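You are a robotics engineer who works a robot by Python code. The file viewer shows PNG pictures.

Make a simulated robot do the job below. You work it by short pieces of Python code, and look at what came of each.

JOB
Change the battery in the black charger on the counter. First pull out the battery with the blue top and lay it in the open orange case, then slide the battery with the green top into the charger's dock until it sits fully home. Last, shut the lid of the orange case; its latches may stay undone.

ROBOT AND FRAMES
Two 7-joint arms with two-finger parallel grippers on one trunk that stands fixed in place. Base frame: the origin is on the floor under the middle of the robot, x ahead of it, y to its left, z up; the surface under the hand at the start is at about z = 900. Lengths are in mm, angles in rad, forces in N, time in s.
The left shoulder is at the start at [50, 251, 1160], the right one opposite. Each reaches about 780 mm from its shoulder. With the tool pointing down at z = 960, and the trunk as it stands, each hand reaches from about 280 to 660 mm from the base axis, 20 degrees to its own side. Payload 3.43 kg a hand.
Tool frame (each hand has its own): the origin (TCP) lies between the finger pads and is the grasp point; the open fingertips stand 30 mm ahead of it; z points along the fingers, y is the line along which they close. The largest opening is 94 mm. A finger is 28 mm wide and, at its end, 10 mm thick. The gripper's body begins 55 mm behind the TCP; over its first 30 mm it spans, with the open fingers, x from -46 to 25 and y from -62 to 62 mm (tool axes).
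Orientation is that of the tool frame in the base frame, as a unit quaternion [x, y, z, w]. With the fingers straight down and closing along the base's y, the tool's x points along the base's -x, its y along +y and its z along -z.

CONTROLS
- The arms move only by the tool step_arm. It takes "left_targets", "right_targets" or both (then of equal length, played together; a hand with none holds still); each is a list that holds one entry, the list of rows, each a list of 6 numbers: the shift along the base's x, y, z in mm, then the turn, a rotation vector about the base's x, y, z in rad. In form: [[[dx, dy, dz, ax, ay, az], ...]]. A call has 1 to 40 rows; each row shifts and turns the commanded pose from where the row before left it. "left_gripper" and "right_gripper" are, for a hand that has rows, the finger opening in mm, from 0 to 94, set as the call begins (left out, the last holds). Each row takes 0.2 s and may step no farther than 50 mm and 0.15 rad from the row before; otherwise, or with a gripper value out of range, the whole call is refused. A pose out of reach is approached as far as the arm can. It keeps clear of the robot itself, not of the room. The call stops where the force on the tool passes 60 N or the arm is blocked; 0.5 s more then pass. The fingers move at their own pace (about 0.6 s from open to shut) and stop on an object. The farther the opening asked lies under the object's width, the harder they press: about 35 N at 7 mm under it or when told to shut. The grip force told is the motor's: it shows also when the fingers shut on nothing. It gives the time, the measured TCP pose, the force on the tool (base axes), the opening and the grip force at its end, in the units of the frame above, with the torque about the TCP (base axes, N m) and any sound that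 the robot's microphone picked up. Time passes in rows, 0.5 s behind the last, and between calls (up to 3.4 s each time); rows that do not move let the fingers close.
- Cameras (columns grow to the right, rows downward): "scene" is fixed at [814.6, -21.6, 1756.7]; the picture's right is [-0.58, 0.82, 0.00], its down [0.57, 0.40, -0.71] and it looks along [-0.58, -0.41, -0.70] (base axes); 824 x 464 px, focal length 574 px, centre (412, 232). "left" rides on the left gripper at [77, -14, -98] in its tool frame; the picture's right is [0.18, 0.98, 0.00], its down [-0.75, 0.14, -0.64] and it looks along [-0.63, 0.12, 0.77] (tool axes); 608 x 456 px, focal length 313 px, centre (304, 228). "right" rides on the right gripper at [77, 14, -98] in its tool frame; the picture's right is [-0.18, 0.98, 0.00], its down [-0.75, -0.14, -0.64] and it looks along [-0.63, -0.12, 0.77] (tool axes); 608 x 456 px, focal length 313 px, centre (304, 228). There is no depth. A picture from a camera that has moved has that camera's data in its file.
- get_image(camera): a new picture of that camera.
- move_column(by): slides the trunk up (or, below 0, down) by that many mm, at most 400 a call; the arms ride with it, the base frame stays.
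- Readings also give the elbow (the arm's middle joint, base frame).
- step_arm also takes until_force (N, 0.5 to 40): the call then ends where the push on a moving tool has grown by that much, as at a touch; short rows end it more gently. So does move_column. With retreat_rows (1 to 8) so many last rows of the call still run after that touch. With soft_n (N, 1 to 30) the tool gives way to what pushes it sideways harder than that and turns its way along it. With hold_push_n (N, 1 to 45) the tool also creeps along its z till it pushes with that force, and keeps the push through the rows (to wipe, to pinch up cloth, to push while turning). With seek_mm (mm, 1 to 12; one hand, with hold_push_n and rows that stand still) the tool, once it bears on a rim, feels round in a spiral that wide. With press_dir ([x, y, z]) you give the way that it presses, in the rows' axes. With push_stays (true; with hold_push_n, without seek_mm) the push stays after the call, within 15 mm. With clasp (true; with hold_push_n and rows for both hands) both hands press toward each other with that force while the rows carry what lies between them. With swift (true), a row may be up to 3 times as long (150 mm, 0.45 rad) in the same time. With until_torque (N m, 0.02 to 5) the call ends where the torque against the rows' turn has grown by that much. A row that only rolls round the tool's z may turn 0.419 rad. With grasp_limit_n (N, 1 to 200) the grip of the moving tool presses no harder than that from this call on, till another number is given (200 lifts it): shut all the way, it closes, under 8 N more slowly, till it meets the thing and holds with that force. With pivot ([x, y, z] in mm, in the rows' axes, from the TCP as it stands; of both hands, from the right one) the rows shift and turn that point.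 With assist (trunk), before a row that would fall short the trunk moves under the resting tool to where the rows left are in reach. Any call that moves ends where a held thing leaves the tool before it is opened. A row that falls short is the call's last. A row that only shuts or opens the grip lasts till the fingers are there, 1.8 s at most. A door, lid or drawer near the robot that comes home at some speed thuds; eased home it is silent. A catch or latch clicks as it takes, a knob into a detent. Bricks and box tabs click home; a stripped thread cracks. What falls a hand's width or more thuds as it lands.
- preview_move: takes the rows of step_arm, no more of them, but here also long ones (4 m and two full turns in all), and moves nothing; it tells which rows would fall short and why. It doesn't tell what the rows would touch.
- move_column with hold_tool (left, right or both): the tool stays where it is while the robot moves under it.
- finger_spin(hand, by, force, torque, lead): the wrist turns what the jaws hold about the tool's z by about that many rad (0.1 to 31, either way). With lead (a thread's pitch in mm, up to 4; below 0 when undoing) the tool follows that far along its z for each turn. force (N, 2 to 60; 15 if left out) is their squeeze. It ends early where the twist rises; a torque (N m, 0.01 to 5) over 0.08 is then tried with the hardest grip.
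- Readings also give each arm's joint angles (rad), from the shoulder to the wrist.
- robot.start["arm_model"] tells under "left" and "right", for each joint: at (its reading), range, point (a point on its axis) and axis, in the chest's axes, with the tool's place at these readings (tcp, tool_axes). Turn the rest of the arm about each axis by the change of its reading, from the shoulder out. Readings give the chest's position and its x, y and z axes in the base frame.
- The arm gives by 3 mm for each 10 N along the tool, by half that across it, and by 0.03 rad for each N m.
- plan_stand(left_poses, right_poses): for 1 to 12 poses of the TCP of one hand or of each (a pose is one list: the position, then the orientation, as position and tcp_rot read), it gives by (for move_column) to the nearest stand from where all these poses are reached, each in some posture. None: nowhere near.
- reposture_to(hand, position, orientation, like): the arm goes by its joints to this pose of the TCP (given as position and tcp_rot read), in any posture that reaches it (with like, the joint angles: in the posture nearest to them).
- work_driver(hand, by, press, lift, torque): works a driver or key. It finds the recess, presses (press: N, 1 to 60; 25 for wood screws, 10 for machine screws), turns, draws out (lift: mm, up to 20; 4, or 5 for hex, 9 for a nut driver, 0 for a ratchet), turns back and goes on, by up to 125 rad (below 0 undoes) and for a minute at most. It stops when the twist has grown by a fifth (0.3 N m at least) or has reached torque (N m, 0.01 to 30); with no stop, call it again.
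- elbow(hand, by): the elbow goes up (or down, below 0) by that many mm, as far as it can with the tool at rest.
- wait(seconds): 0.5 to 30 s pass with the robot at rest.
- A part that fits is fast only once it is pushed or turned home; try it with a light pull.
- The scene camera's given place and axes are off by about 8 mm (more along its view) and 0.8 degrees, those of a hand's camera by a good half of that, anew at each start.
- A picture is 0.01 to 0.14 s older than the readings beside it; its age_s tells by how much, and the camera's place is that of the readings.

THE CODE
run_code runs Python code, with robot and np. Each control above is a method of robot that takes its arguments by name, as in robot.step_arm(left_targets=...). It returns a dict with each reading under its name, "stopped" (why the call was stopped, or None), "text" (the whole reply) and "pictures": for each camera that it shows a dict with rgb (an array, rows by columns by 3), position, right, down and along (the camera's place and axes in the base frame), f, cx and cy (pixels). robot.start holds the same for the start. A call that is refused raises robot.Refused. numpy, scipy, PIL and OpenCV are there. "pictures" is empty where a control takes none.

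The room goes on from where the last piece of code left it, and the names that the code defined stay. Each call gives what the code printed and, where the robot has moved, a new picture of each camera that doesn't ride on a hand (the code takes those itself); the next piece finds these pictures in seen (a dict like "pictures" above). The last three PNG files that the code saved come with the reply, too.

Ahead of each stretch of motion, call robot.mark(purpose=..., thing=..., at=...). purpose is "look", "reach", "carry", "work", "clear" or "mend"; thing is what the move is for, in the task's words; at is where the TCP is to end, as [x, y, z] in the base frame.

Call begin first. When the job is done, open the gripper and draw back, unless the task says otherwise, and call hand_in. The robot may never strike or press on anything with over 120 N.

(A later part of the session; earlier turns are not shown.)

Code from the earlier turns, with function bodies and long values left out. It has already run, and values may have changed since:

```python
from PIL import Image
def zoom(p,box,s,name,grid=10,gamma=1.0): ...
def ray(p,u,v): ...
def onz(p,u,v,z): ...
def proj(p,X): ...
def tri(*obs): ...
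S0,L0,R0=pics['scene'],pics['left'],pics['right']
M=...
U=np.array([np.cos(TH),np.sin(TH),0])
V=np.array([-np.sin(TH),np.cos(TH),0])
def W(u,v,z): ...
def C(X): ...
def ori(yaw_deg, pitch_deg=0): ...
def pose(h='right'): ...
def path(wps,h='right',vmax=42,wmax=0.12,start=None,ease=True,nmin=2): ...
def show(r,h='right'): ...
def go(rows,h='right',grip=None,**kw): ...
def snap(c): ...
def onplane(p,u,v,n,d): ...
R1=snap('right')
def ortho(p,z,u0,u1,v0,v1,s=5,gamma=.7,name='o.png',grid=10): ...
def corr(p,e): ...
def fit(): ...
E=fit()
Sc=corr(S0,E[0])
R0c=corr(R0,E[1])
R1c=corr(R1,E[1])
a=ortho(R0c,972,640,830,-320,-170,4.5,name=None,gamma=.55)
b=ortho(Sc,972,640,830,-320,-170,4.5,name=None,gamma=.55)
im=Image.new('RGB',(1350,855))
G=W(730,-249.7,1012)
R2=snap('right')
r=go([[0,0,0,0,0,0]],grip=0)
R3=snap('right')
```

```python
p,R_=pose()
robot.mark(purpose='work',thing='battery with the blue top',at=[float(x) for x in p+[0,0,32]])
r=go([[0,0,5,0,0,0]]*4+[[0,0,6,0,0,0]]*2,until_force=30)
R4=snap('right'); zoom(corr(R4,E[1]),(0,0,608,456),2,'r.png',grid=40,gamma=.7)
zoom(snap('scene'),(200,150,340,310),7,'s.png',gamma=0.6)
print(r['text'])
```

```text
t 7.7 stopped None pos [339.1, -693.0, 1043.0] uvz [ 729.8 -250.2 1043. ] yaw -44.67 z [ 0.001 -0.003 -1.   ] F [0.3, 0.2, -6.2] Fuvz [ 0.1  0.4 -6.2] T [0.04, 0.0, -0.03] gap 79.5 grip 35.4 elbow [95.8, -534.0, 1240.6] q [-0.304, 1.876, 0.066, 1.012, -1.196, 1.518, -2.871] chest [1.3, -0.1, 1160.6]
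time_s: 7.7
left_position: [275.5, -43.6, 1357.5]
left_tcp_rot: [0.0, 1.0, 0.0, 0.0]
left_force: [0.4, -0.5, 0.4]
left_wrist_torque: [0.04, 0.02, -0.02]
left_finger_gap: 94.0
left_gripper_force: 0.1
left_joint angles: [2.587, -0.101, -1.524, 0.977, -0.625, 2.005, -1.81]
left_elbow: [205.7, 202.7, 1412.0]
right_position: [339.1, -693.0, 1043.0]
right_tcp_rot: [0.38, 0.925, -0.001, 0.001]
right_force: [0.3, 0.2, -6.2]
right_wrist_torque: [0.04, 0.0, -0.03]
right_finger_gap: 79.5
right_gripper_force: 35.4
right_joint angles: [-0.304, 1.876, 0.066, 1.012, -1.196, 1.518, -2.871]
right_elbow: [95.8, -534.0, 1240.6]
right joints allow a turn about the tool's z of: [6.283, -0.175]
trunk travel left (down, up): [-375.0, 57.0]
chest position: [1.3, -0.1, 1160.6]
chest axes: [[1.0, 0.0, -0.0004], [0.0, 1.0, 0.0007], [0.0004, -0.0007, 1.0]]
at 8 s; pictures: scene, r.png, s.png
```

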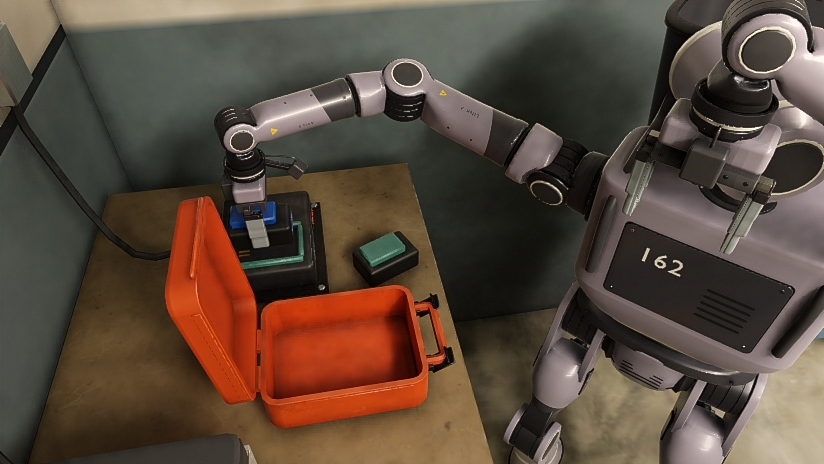

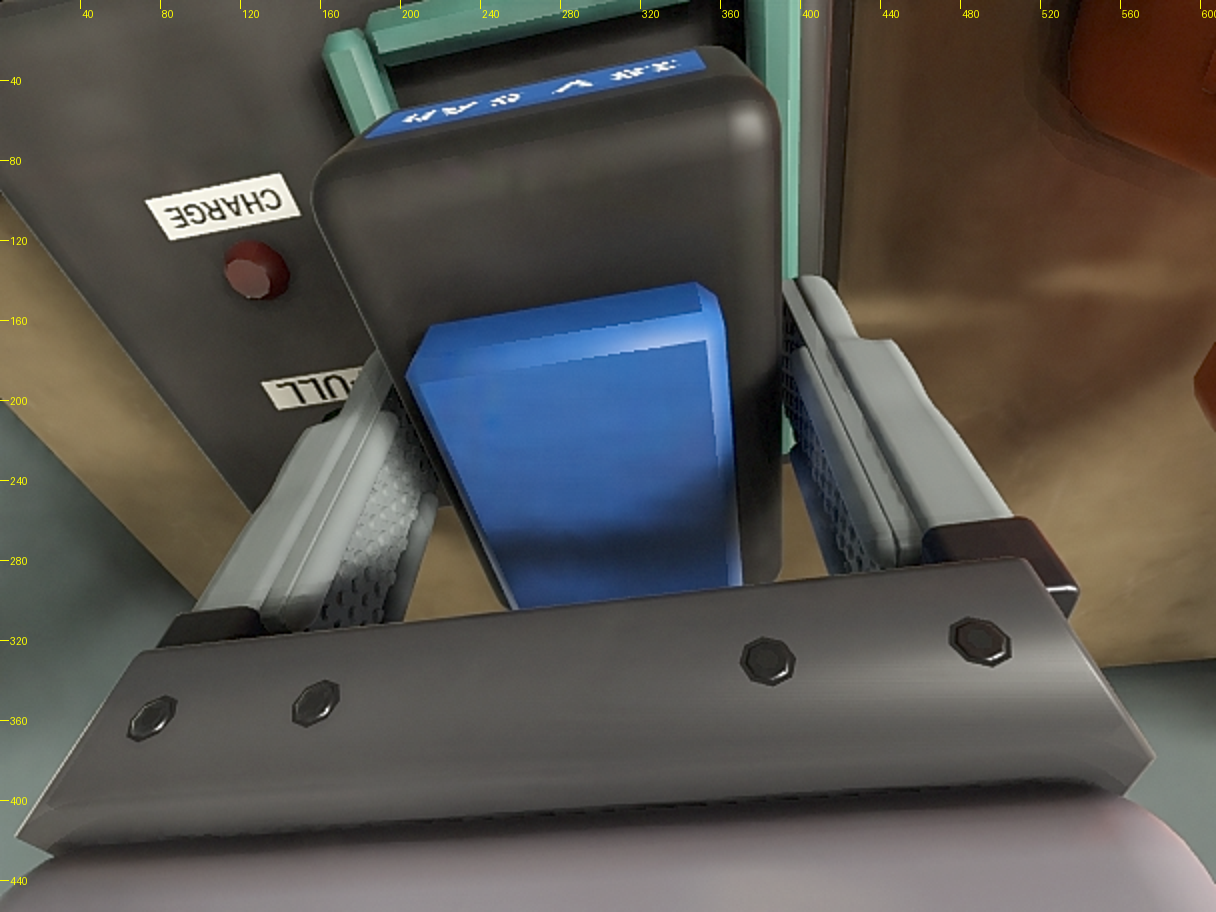

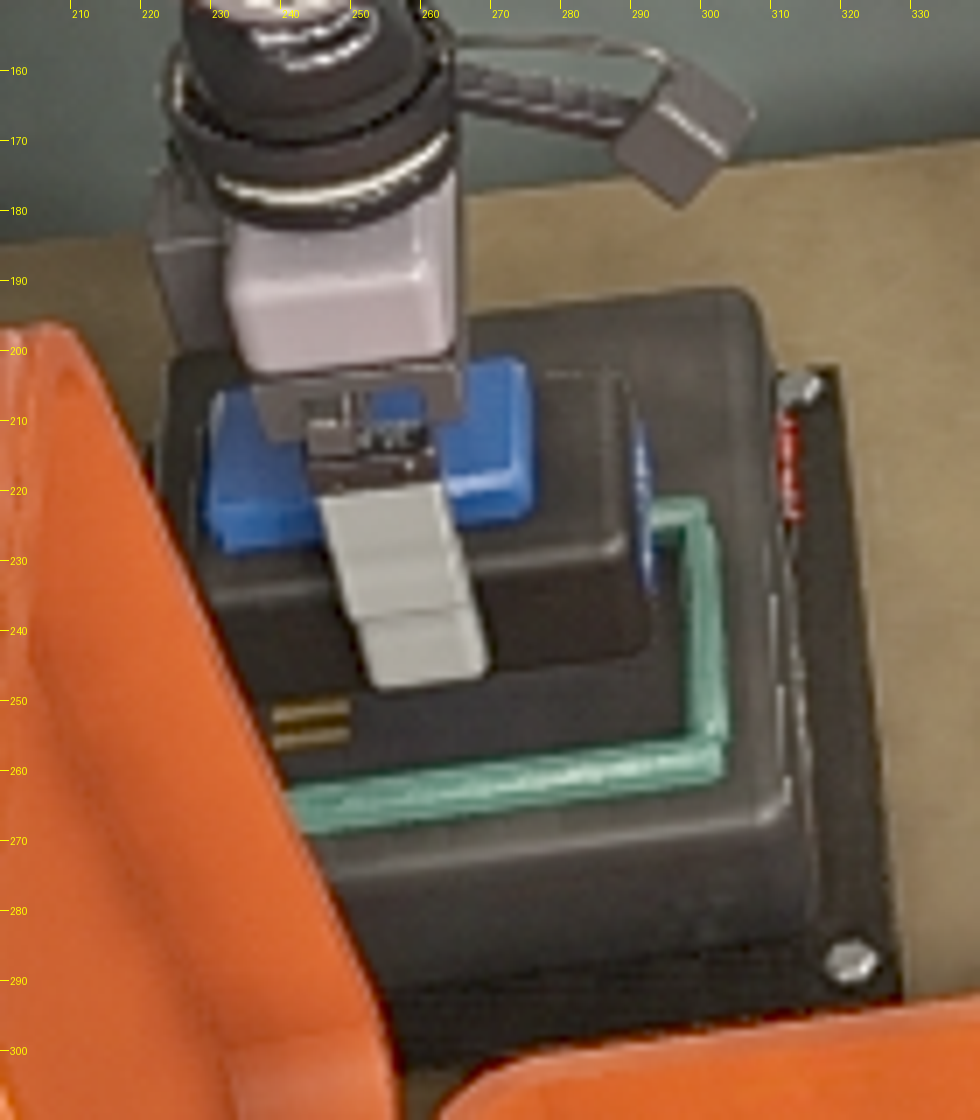

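```python
rows=path([(W(675,-210,1074),ori(-45)),(W(612,-70,1078),ori(-45)),(W(603,-3,1040),ori(-45)),(W(603,0,972),ori(-45))],vmax=38)
print(len(rows),robot.preview_move(right_targets=[rows])['text'])
robot.mark(purpose='carry',thing='battery with the blue top',at=[float(x) for x in W(603,0,954)])
r=go(rows)
R5=snap('right'); zoom(corr(R5,E[1]),(0,0,608,456),2,'r.png',grid=40,gamma=.7)
```

```text
12 every row is in reach
t 10.6 stopped None pos [426.7, -425.0, 970.7] uvz [602.2   1.2 970.7] yaw -45.28 z [-0.002 -0.006 -1.   ] F [0.0, 0.0, -7.0] Fuvz [ 0.  0. -7.] T [0.02, 0.0, -0.03] gap 79.5 grip 35.5 elbow [174.0, -492.8, 1285.8] q [-0.674, 2.178, 0.311, 1.712, -1.129, 1.1, -2.018] chest [1.4, 0.2, 1160.6]
at 11 s; pictures: scene, r.png
```

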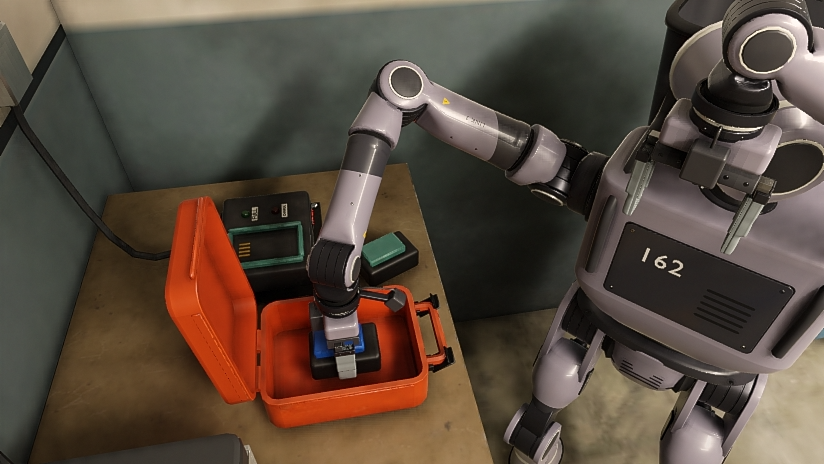

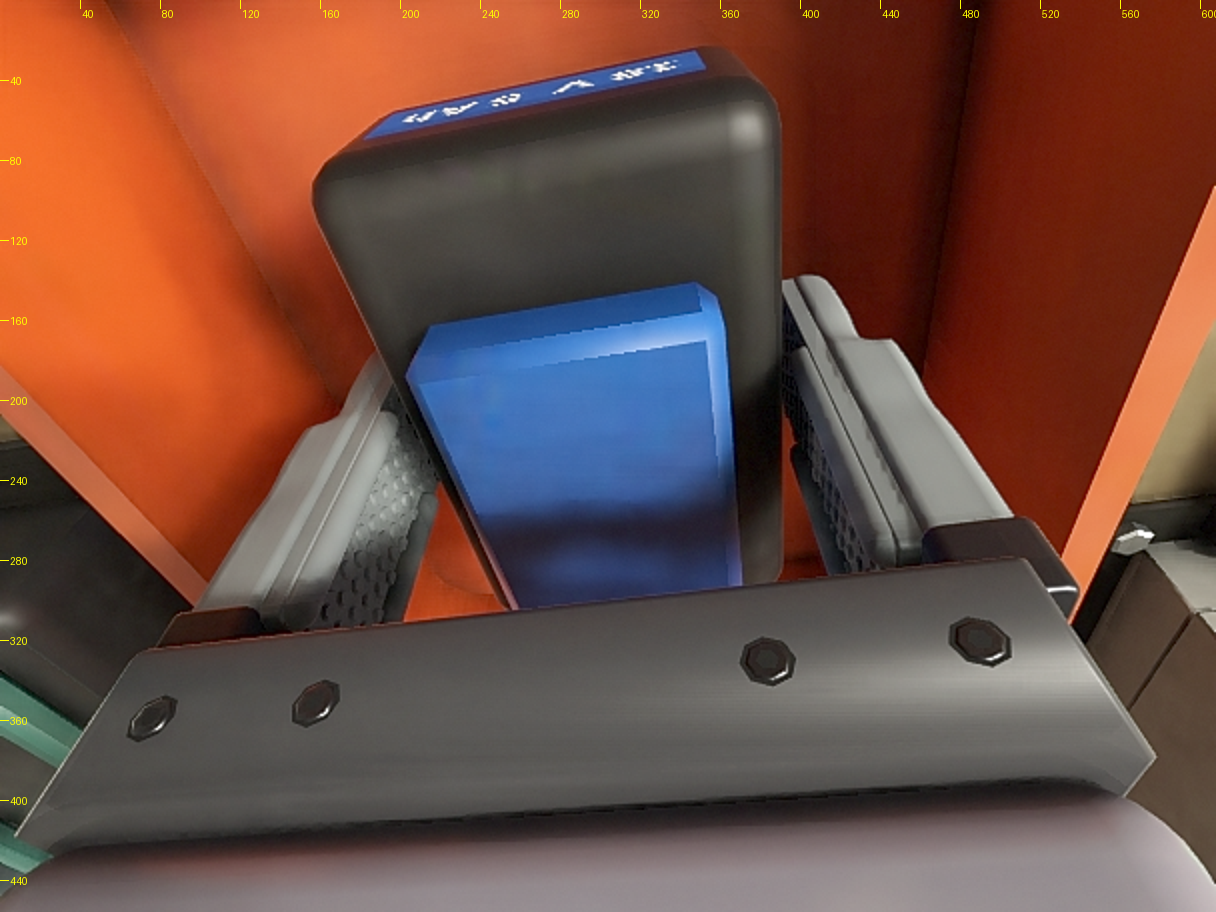

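```python
r=go([[0,0,-4,0,0,0]]*8,until_force=4)
S5=snap('scene'); zoom(S5,(215,180,335,310),9,'s.png',gamma=0.6)
```

```text
t 12.6 stopped stopped in row 7 (right hand): the force on the tool changed by as much as was asked; the commanded pose now lies on the row's line, as far along as the tool got pos [427.5, -426.1, 951.7] uvz [603.6   1.  951.7] yaw -45.28 z [-0.002 -0.006 -1.   ] F [-0.4, 0.8, -5.5] Fuvz [-0.8  0.3 -5.5] T [-0.02, -0.05, -0.06] gap 79.5 grip 34.9 elbow [182.2, -492.4, 1279.1] q [-0.731, 2.182, 0.311, 1.707, -1.145, 1.045, -2.012] chest [1.3, 0.2, 1160.5]
at 13 s; pictures: scene, s.png
```

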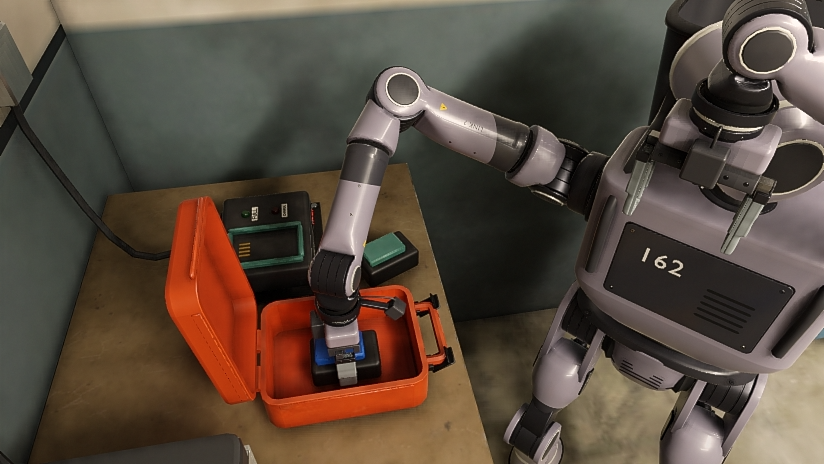

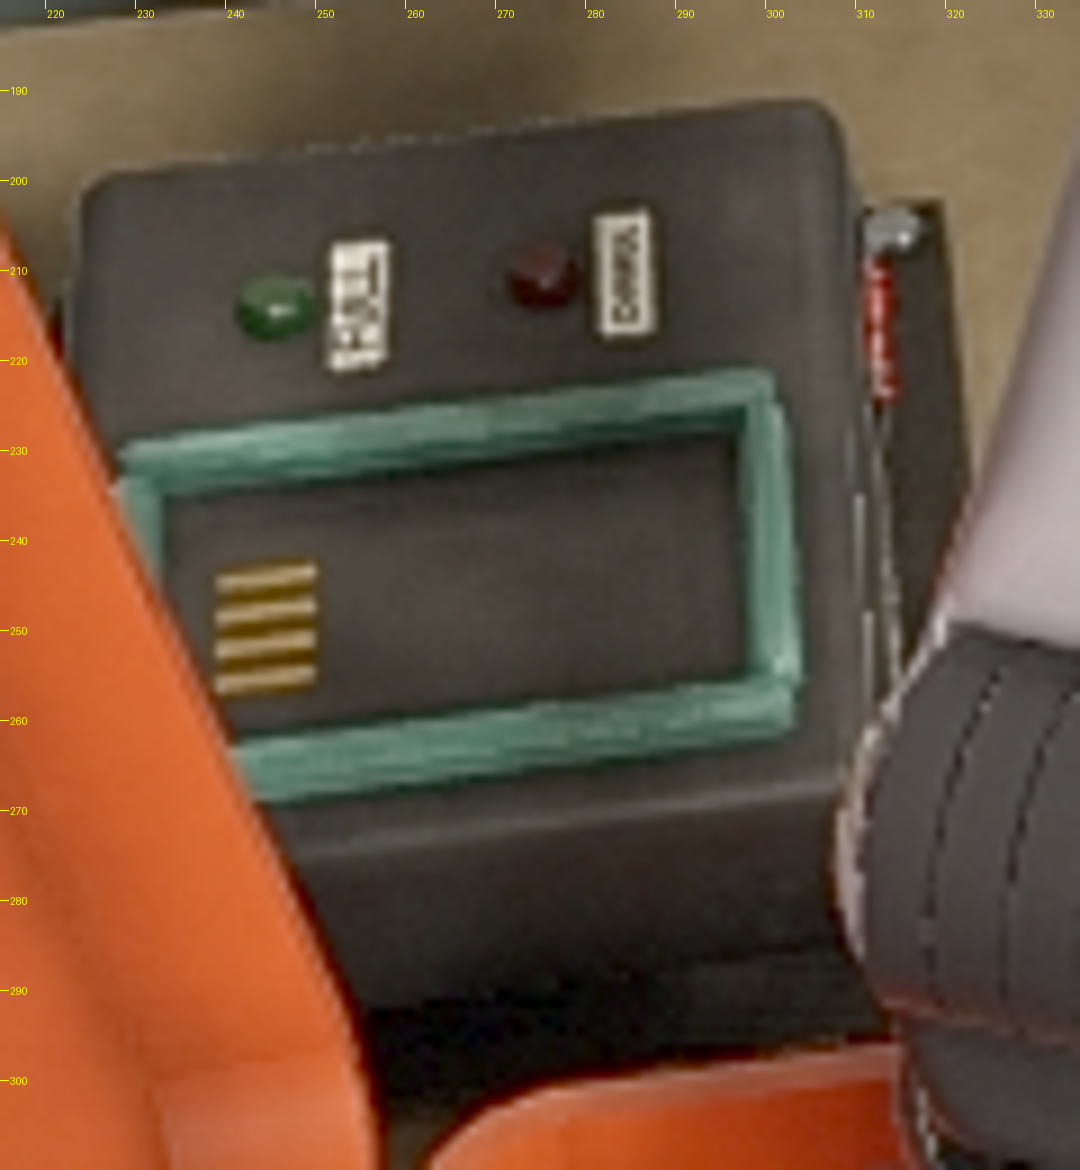

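```python
r=go([[0,0,-1.5,0,0,0]])
robot.mark(purpose='clear',thing='battery with the blue top',at=[float(x) for x in W(600,-5,1030)])
r=go([[0,0,0,0,0,0]],grip=94)
rows=path([(W(602,0,1005),ori(-45)),(W(585,-35,1045),ori(-41)),(W(520,-175,1052),ori(-25)),(W(501,-218.5,1030),ori(-20.8))],vmax=40)
print(len(rows),robot.preview_move(right_targets=[rows+[[0,0,-42,0,0,0]]*2])['text'])
```

```text
t 12.9 stopped None pos [427.5, -426.0, 951.7] uvz [603.5   1.1 951.7] yaw -45.28 z [-0.002 -0.006 -1.   ] F [1.3, -0.7, -4.8] Fuvz [ 1.4  0.4 -4.8] T [-0.03, 0.02, -0.01] gap 79.5 grip 35.6 elbow [182.2, -492.4, 1279.1] q [-0.731, 2.182, 0.311, 1.707, -1.145, 1.045, -2.011] chest [1.3, 0.2, 1160.6]
t 13.7 stopped None pos [426.8, -426.6, 950.9] uvz [6.034e+02 1.000e-01 9.509e+02] yaw -45.28 z [ 0.    -0.004 -1.   ] F [-0.5, 0.9, -0.2] Fuvz [-1.   0.3 -0.2] T [0.04, -0.01, 0.02] gap 93.7 grip 0.1 elbow [184.9, -490.9, 1277.8] q [-0.735, 2.182, 0.312, 1.707, -1.145, 1.042, -2.011] chest [0.9, 0.5, 1160.6]
10 every row is in reach
at 14 s; pictures: scene
```

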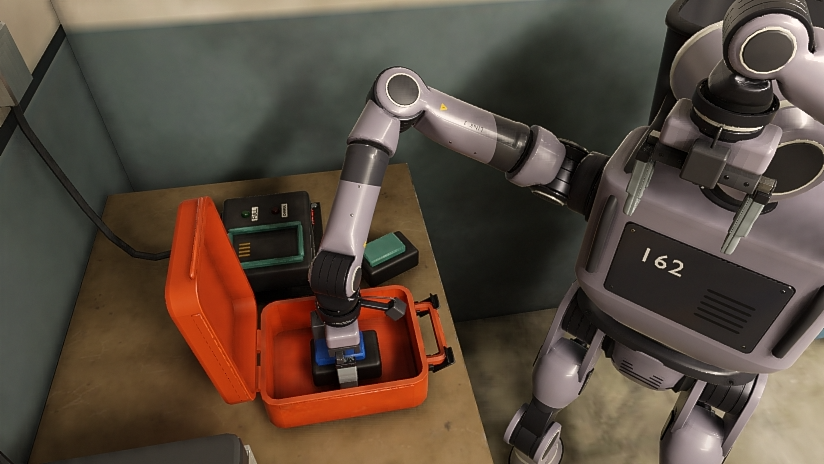

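```python
robot.mark(purpose='reach',thing='battery with the green top',at=[float(x) for x in W(501,-218.5,946)])
r=go(rows)
R6=snap('right'); R6c=corr(R6,E[1]); zoom(R6c,(0,0,608,456),2,'r.png',grid=40,gamma=.7)
zoom(R6c,(190,0,420,230),5,'g.png',grid=10,gamma=.7)
```

```text
t 16.3 stopped None pos [199.6, -507.2, 1029.0] uvz [ 499.8 -217.5 1029. ] yaw -20.73 z [ 0.006  0.001 -1.   ] F [-0.8, -0.8, 0.6] Fuvz [-0.  -1.1  0.6] T [0.01, -0.04, -0.03] gap 93.7 grip 0.0 elbow [-79.5, -483.5, 1296.5] q [0.813, 2.304, -0.997, 2.196, -1.192, 1.265, -2.801] chest [1.0, 0.5, 1160.8]
at 16 s; pictures: scene, r.png, g.png
```

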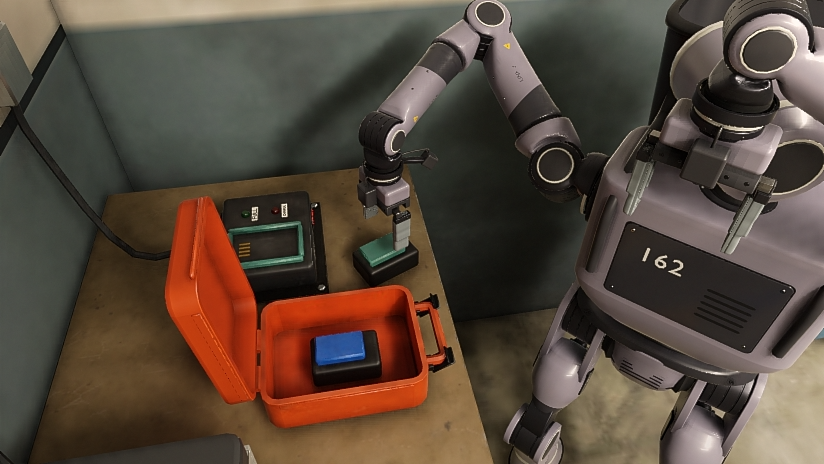

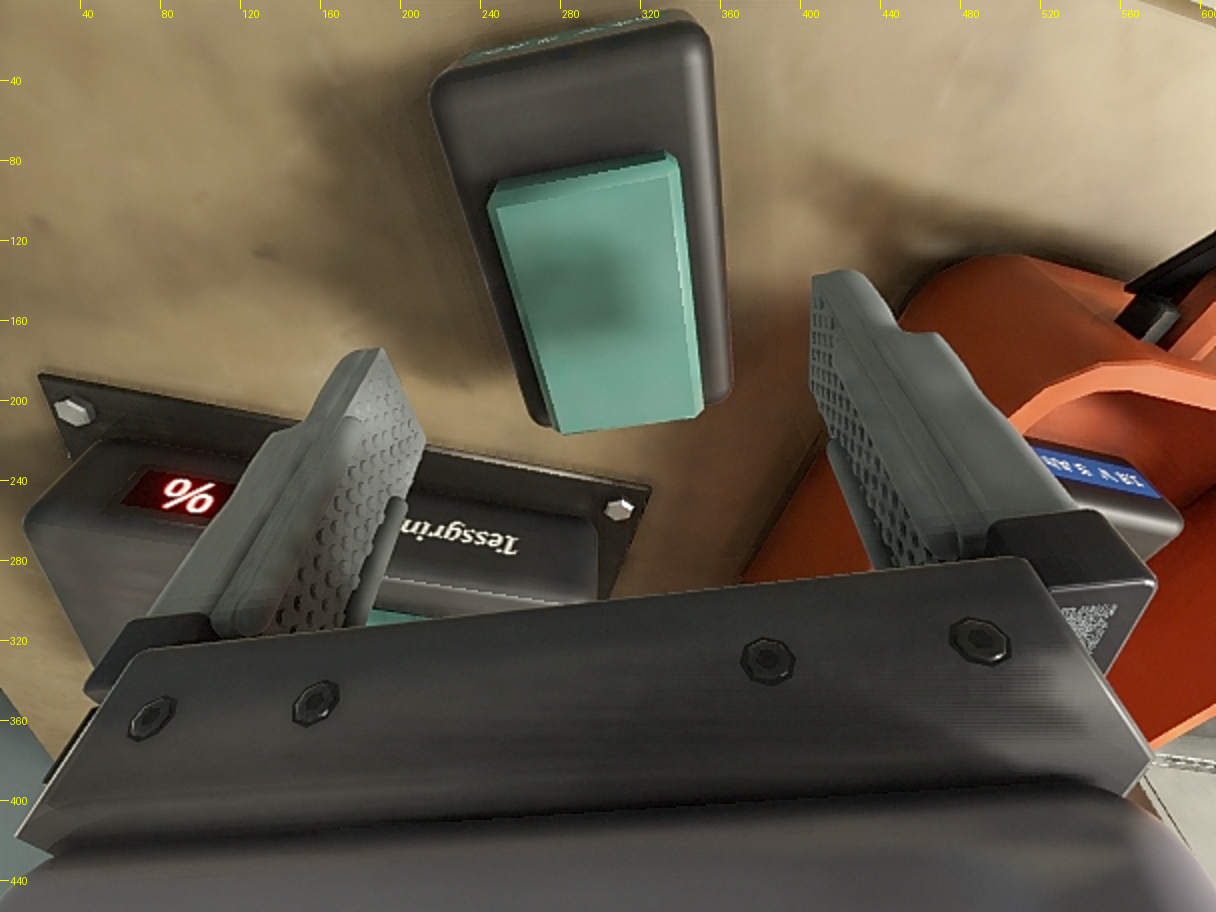

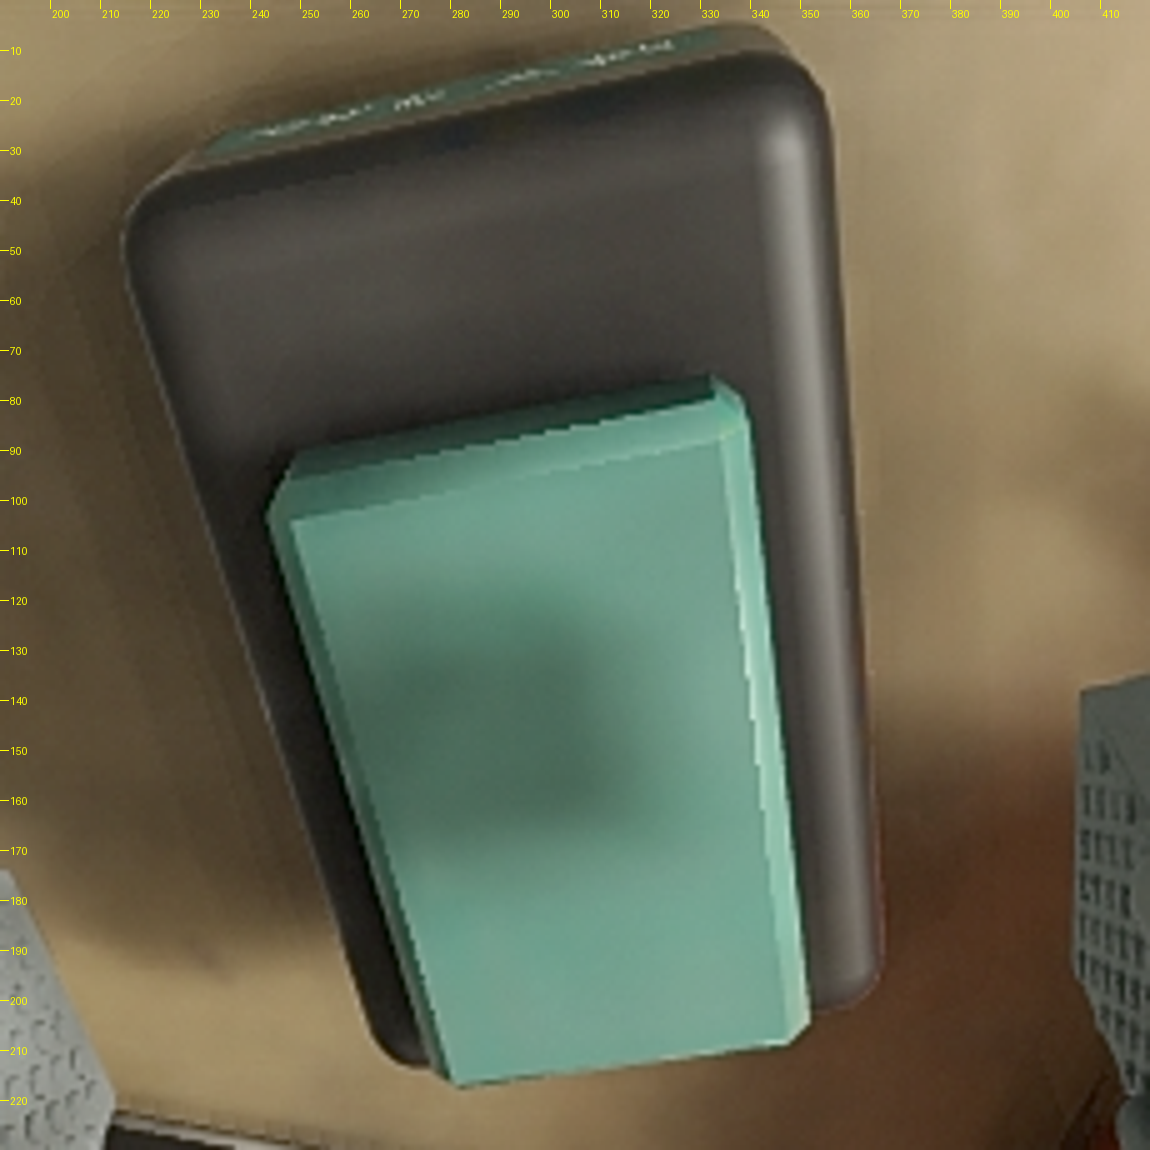

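```python
R3c=corr(R3,E[1])
print(tri((R1c,344.6,64.6),(R3c,353.3,170.5)),tri((R1c,258,82),(R3c,208,191.5)))
zb=1026
B=np.array([onz(R1c,*uv,zb) for uv in [(344.6,64.6),(258,82),(289,200.5),(355.7,191.2)]])
def desc(B):
    c=B.mean(0); a=(B[2]+B[3]-B[0]-B[1])/2; b=(B[0]+B[3]-B[1]-B[2])/2
    print('c',C(c),'len',np.linalg.norm(a).round(1),'wid',np.linalg.norm(b).round(1),'yaw',np.degrees(np.arctan2(a[1],a[0])).round(2),(np.degrees(np.arctan2(b[1],b[0]))-90).round(2))
    return c,a
cb,ab=desc(B)
for z in (958,961,964):
    Gp=np.array([onz(R6c,*uv,z) for uv in [(334.4,88),(248,104.2),(281,217.3),(348,208.5)]]); desc(Gp)
print(tri((R6c,334.4,88),(Sc,403.7,245.8)),tri((R6c,248,104.2),(Sc,392,233)),tri((R6c,281,217.3),(Sc,360.5,247.5)),tri((R6c,348,208.5),(Sc,371.5,261.5)))
print(tri((R6c,310.3,254.5),(Sc,321.5,287.3),(R0c,146,98.5)), W(633.1,-178,910))
```

```text
(array([ 335.2, -656.9, 1024.3]), [0.2, 0.2]) (array([ 302.8, -687.7, 1026.4]), [0.8, 0.8])
c [ 738.5 -249.9 1026. ] len 74.9 wid 44.1 yaw -45.5 -45.6
c [ 510.7 -213.5  958. ] len 77.0 wid 45.5 yaw -20.91 -21.17
c [ 509.1 -213.8  961. ] len 75.6 wid 44.7 yaw -20.91 -21.17
c [ 507.5 -214.2  964. ] len 74.2 wid 43.9 yaw -20.91 -21.17
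(array([ 181.4, -477.6,  962.7]), [1.0, 1.0]) (array([ 165.4, -518.4,  961.9]), [0.1, 0.1]) (array([ 234.1, -543.8,  963.9]), [0.2, 0.2]) (array([ 250.7, -503.6,  963.4]), [0.3, 0.3])
(array([ 321.7, -573.4,  909.5]), [0.9, 0.6, 0.4]) [ 321.80429612 -573.53431022  910.        ]
at 16 s; pictures: none, as the robot has not moved
```

```python
G2=W(500.8,-217.4,947.3)
robot.mark(purpose='reach',thing='battery with the green top',at=[float(x) for x in G2])
r=go(path([(G2,ori(-20.6))],vmax=26))
if r['stopped'] is None and np.linalg.norm(r['right_force'])<4:
    r=go([[0,0,0,0,0,0]],grip=0)
PG_green=pose()
R7=snap('right'); zoom(R7,(0,0,608,456),2,'r.png',grid=40,gamma=.7)
bl=Image.blend(Image.fromarray(R7['rgb']),Image.fromarray(R3['rgb']),0.5)
zoom({'rgb':np.array(bl)},(140,0,420,310),4,'g.png',grid=20,gamma=.7)
```

```text
t 17.8 stopped None pos [200.4, -508.7, 945.8] uvz [ 501.4 -218.   945.8] yaw -20.87 z [-0.01   0.002 -1.   ] F [-0.2, -0.7, 0.6] Fuvz [ 0.4 -0.6  0.6] T [0.01, 0.0, -0.02] gap 93.7 grip 0.1 elbow [-49.5, -505.0, 1281.3] q [0.738, 2.178, -1.201, 2.204, -1.393, 1.044, -2.712] chest [1.0, 0.5, 1160.8]
t 18.9 stopped None pos [199.6, -508.6, 948.1] uvz [ 500.8 -218.5  948.1] yaw -20.28 z [-0.01   0.002 -1.   ] F [0.3, 0.6, 0.4] Fuvz [-0.2  0.6  0.4] T [-0.05, -0.04, -0.01] gap 79.1 grip 35.1 elbow [-48.3, -508.2, 1282.1] q [0.738, 2.18, -1.199, 2.206, -1.391, 1.047, -2.723] chest [1.0, 0.5, 1160.8]
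at 19 s; pictures: scene, r.png, g.png
```

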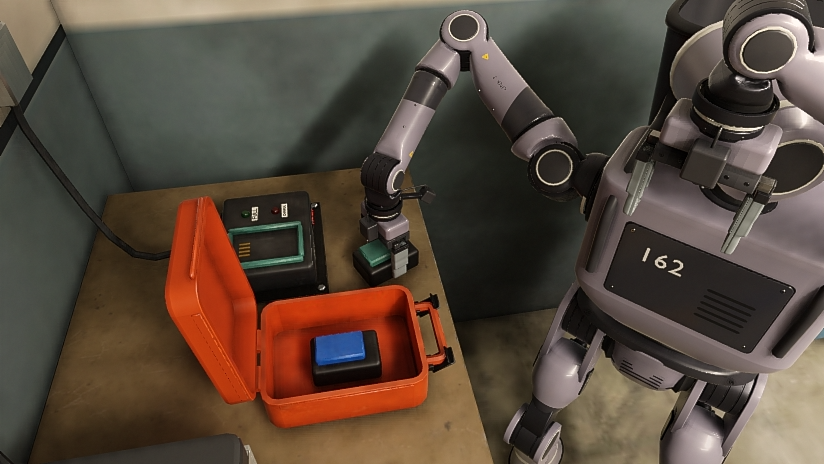

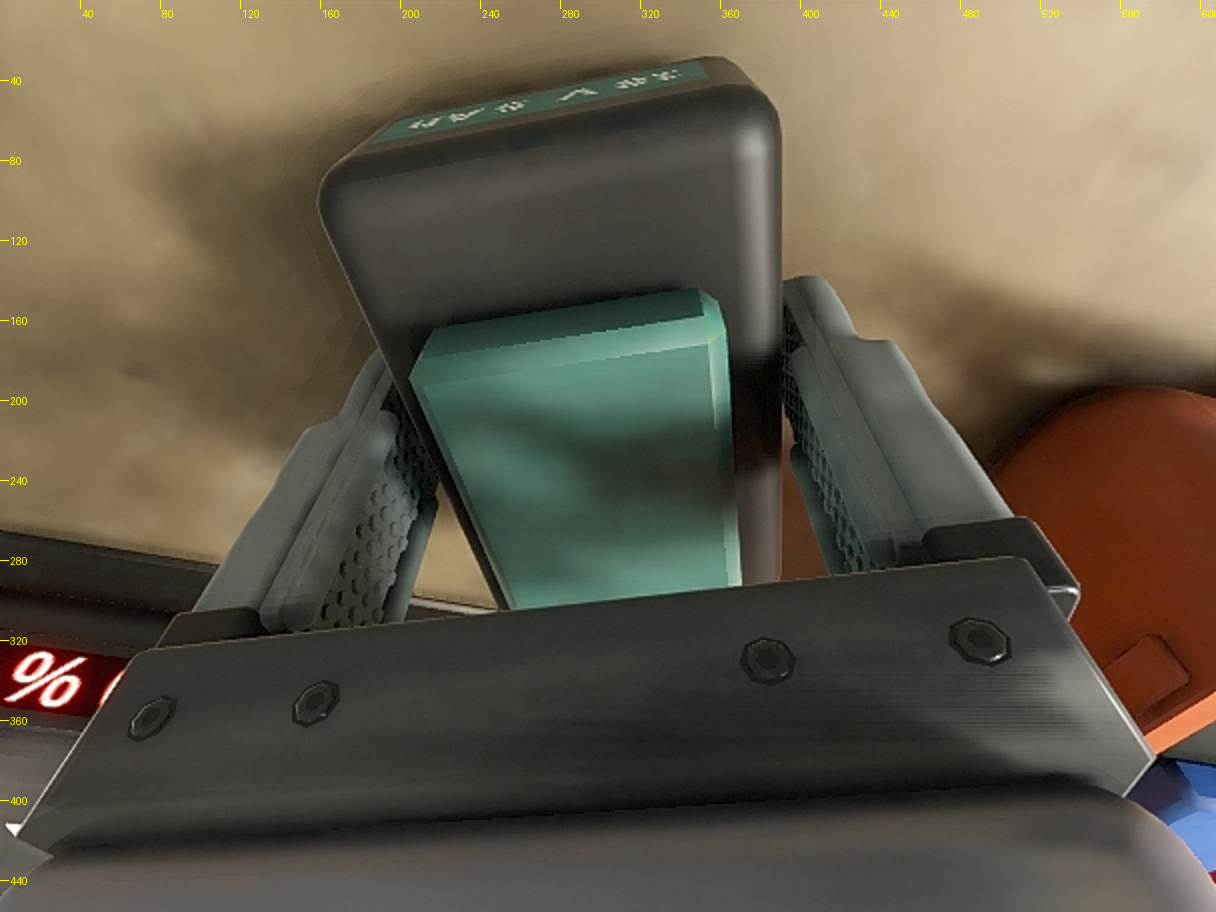

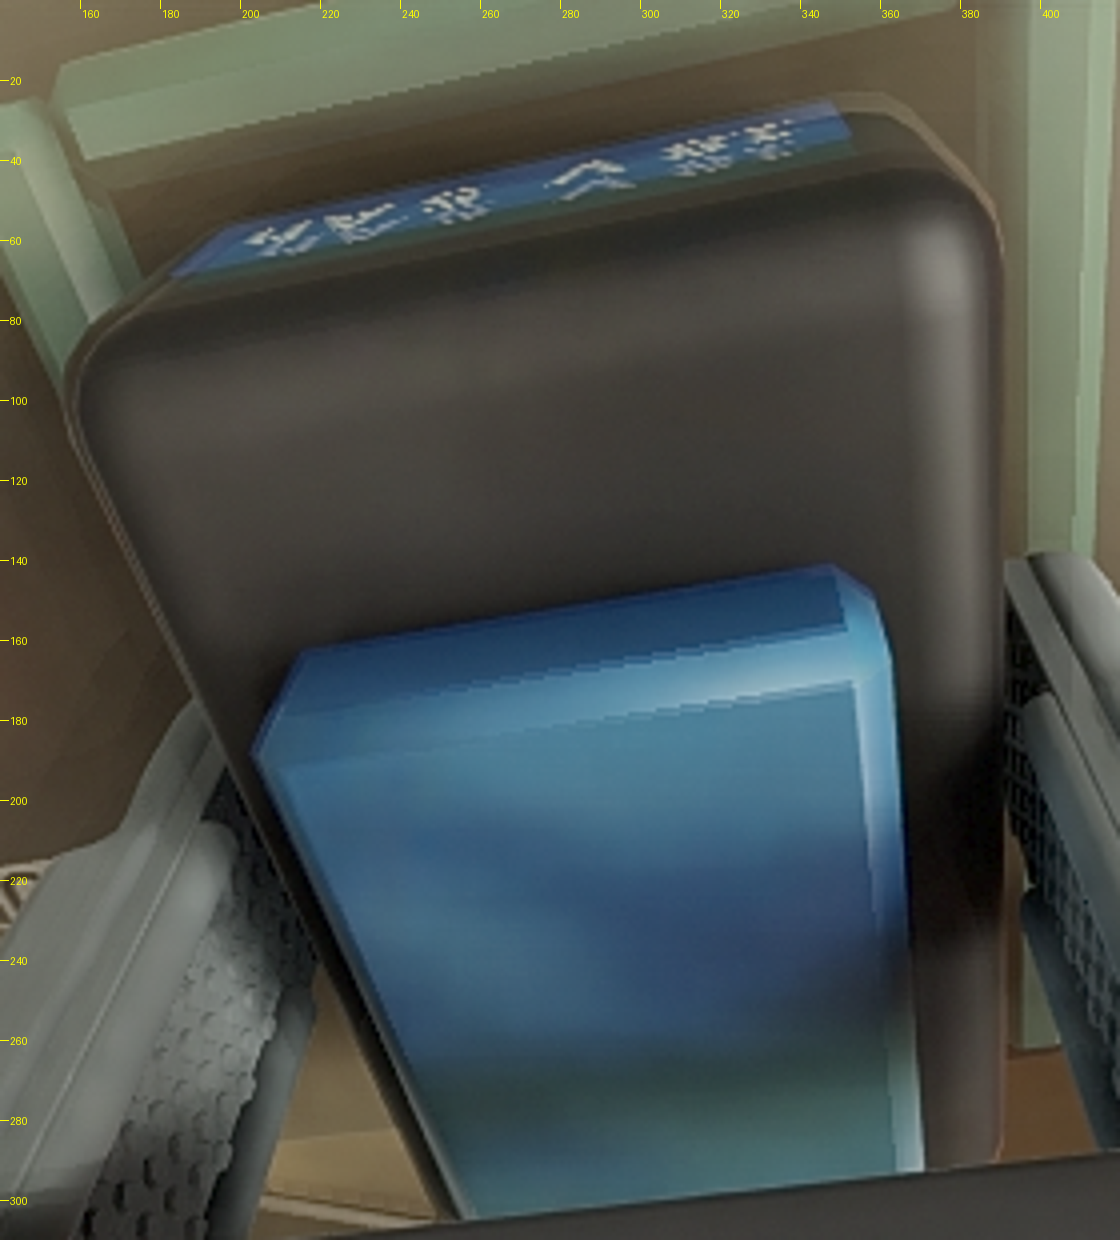

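```python
rows=path([(W(505,-219,1000),ori(-22)),(W(575,-232,1056),ori(-33)),(W(705,-249,1058),ori(-44.5)),(W(729,-249.8,1036),ori(-44.8))],vmax=36)
print(len(rows),robot.preview_move(right_targets=[rows])['text'])
robot.mark(purpose='carry',thing='battery with the green top',at=[float(x) for x in W(729,-249.8,1011)])
r=go(rows)
R8=snap('right'); zoom(R8,(0,0,608,456),2,'r.png',grid=40,gamma=.7)
bl=Image.blend(Image.fromarray(R8['rgb']),Image.fromarray(R4['rgb']),0.5)
zoom({'rgb':np.array(bl)},(100,0,440,310),4,'g.png',grid=20,gamma=.7)
zoom(snap('scene'),(200,150,340,310),7,'s.png',gamma=0.6)
```

```text
11 every row is in reach
t 22.3 stopped None pos [339.9, -691.3, 1036.1] uvz [ 729.2 -248.5 1036.1] yaw -45.28 z [ 0.003 -0.003 -1.   ] F [0.3, -0.4, -6.1] Fuvz [ 0.5 -0.1 -6.1] T [0.03, 0.02, -0.02] gap 79.1 grip 34.9 elbow [91.2, -536.8, 1227.4] q [-0.319, 1.817, 0.155, 1.028, -1.281, 1.543, -2.84] chest [1.3, -0.1, 1160.8]
at 22 s; pictures: scene, r.png, g.png, s.png
```

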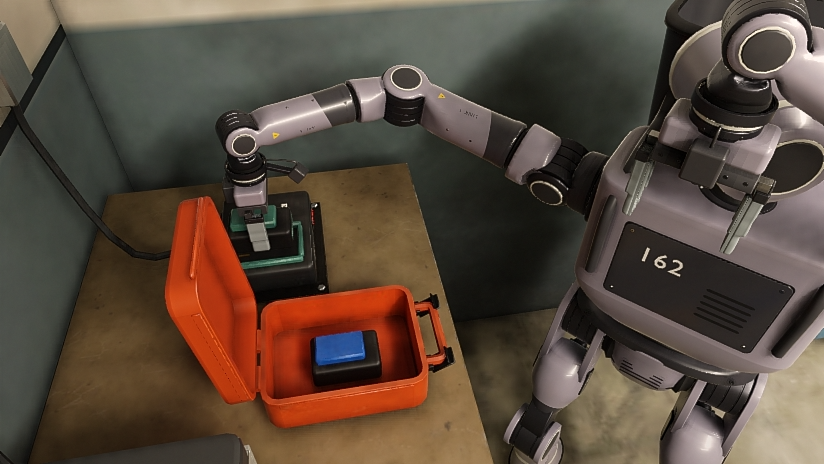

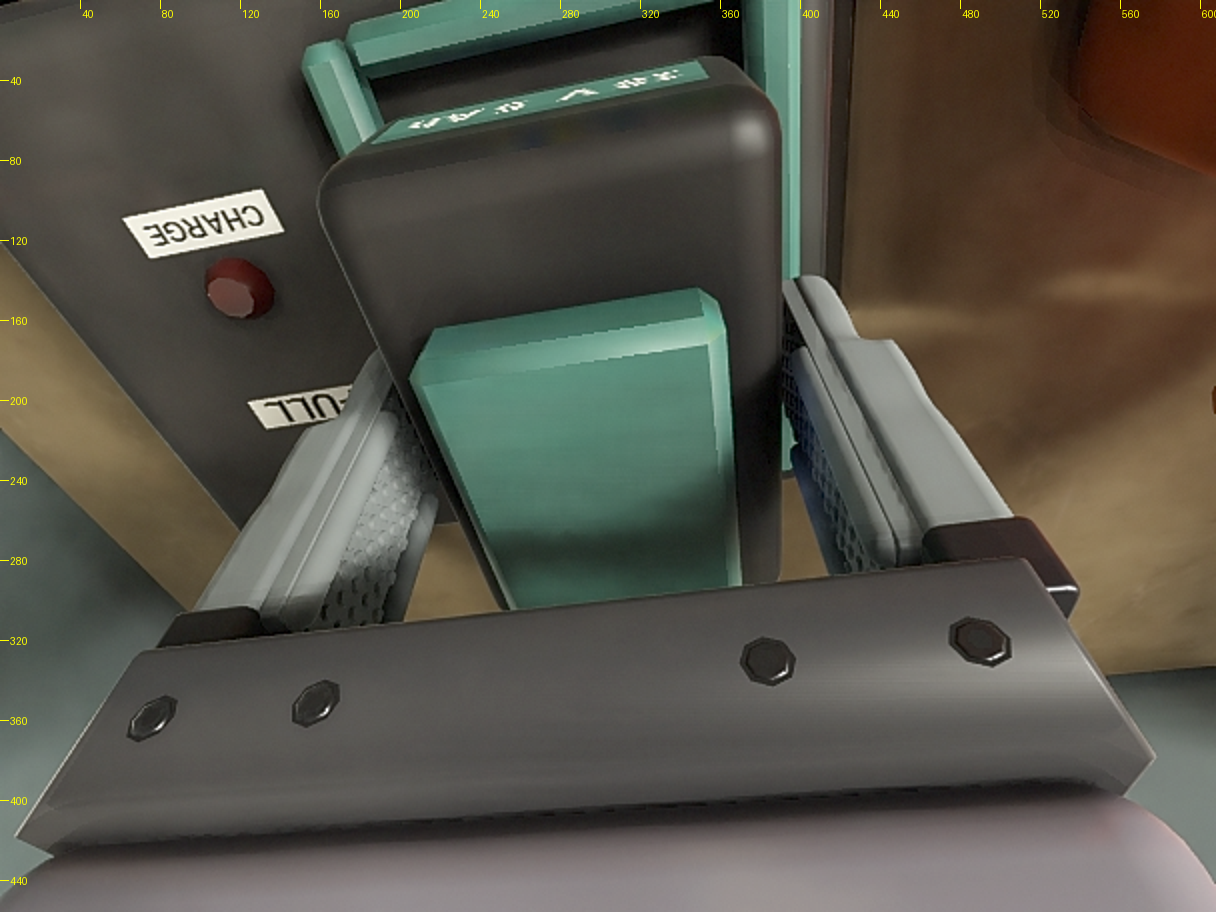

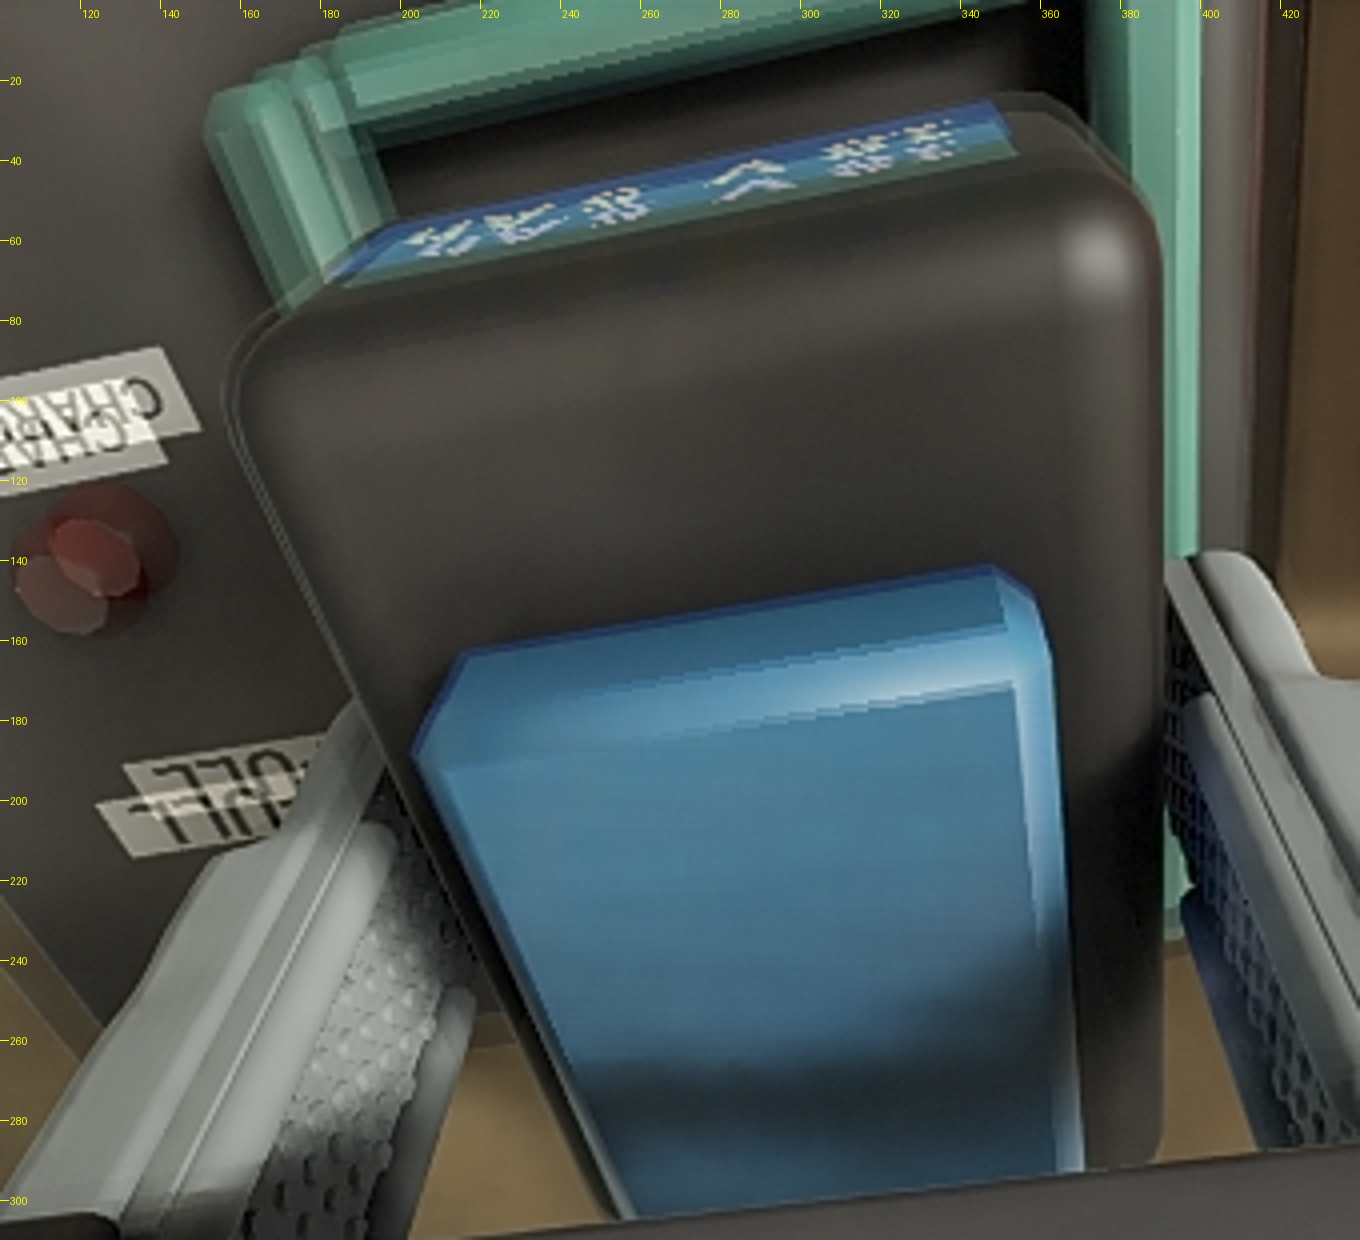

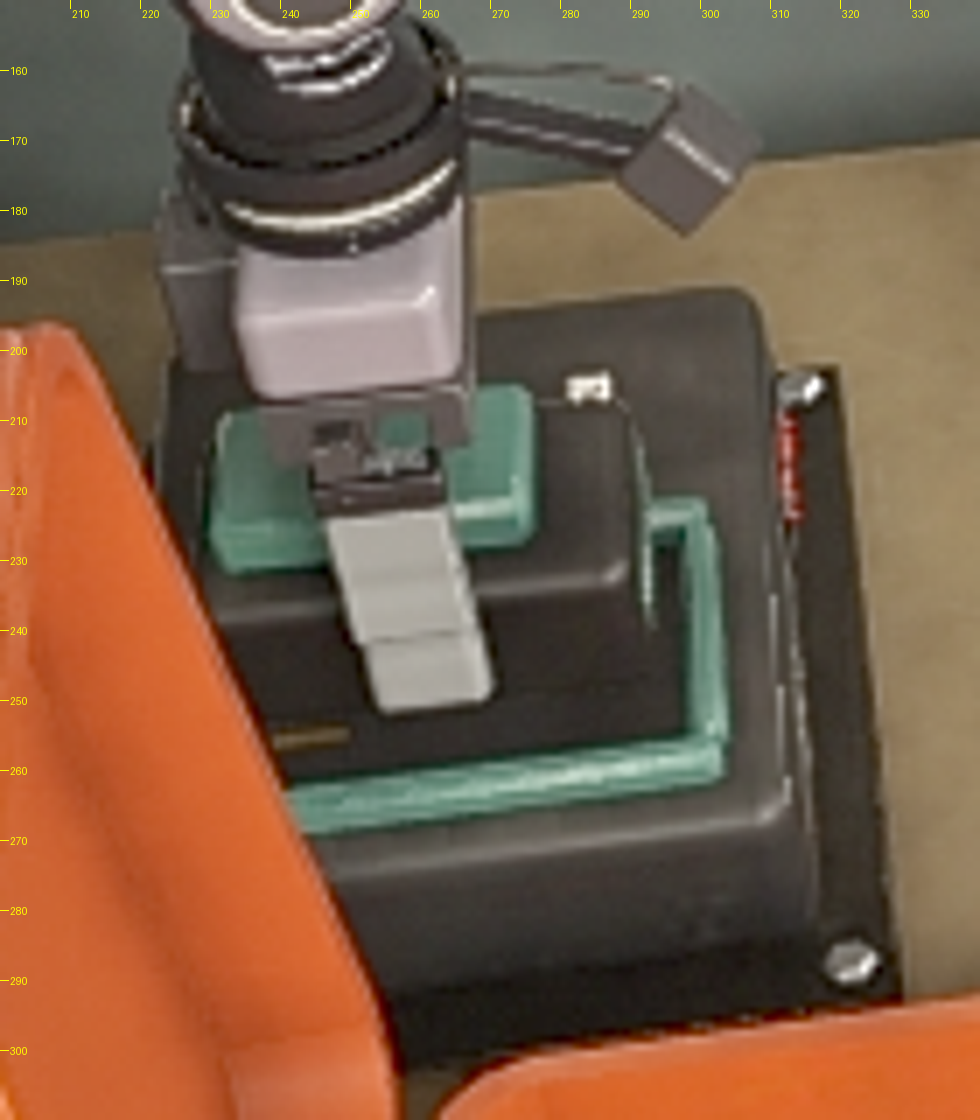

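```python
robot.mark(purpose='work',thing='battery with the green top',at=[float(x) for x in W(729.2,-249.7,1010)])
d=-1.1*V
rows=[[d[0]/2,d[1]/2,-4,0,0,0.003]]*2+[[0,0,-4,0,0,0]]*2+[[0,0,-3,0,0,0]]*6
r=go([[float(x) for x in a] for a in rows],until_force=14)
print(r['text'])
R9=snap('right'); zoom(R9,(0,0,608,456),2,'r.png',grid=40,gamma=.7)
bl=Image.blend(Image.fromarray(R9['rgb']),Image.fromarray(R3['rgb']),0.5)
zoom({'rgb':np.array(bl)},(100,0,440,310),4,'g.png',grid=20,gamma=.7)
```

```text
t 25.0 stopped stopped in row 10 (right hand): the force on the tool changed by as much as was asked; the commanded pose now lies on the row's line, as far along as the tool got pos [336.7, -693.5, 1011.4] uvz [ 728.5 -252.3 1011.4] yaw -44.92 z [ 0.006 -0.    -1.   ] F [0.2, 1.0, -2.0] Fuvz [-0.6  0.8 -2. ] T [-0.16, -0.09, -0.04] gap 79.1 grip 35.1 elbow [89.7, -541.5, 1216.8] q [-0.349, 1.789, 0.145, 1.042, -1.285, 1.489, -2.847] chest [1.0, 0.4, 1160.6]
time_s: 25.0
left_position: [275.5, -42.0, 1357.9]
left_tcp_rot: [0.0, 1.0, 0.0, 0.0]
left_force: [0.0, 1.7, -0.4]
left_wrist_torque: [-0.04, 0.0, 0.02]
left_finger_gap: 94.0
left_gripper_force: 0.0
left_joint angles: [2.587, -0.101, -1.524, 0.979, -0.625, 2.005, -1.81]
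left_elbow: [205.1, 201.9, 1411.0]
right_position: [336.7, -693.5, 1011.4]
right_tcp_rot: [0.382, 0.924, 0.001, 0.003]
right_force: [0.2, 1.0, -2.0]
right_wrist_torque: [-0.16, -0.09, -0.04]
right_finger_gap: 79.1
right_gripper_force: 35.1
right_joint angles: [-0.349, 1.789, 0.145, 1.042, -1.285, 1.489, -2.847]
right_elbow: [89.7, -541.5, 1216.8]
right joints allow a turn about the tool's z of: [6.283, -0.175]
trunk travel left (down, up): [-377.0, 55.0]
chest position: [1.0, 0.4, 1160.6]
chest axes: [[1.0, 0.0, 0.0], [0.0, 1.0, 0.0001], [0.0, -0.0001, 1.0]]
stopped in row 10 (right hand): the force on the tool changed by as much as was asked; the commanded pose now lies on the row's line, as far along as the tool got
at 25 s; pictures: scene, r.png, g.png
```

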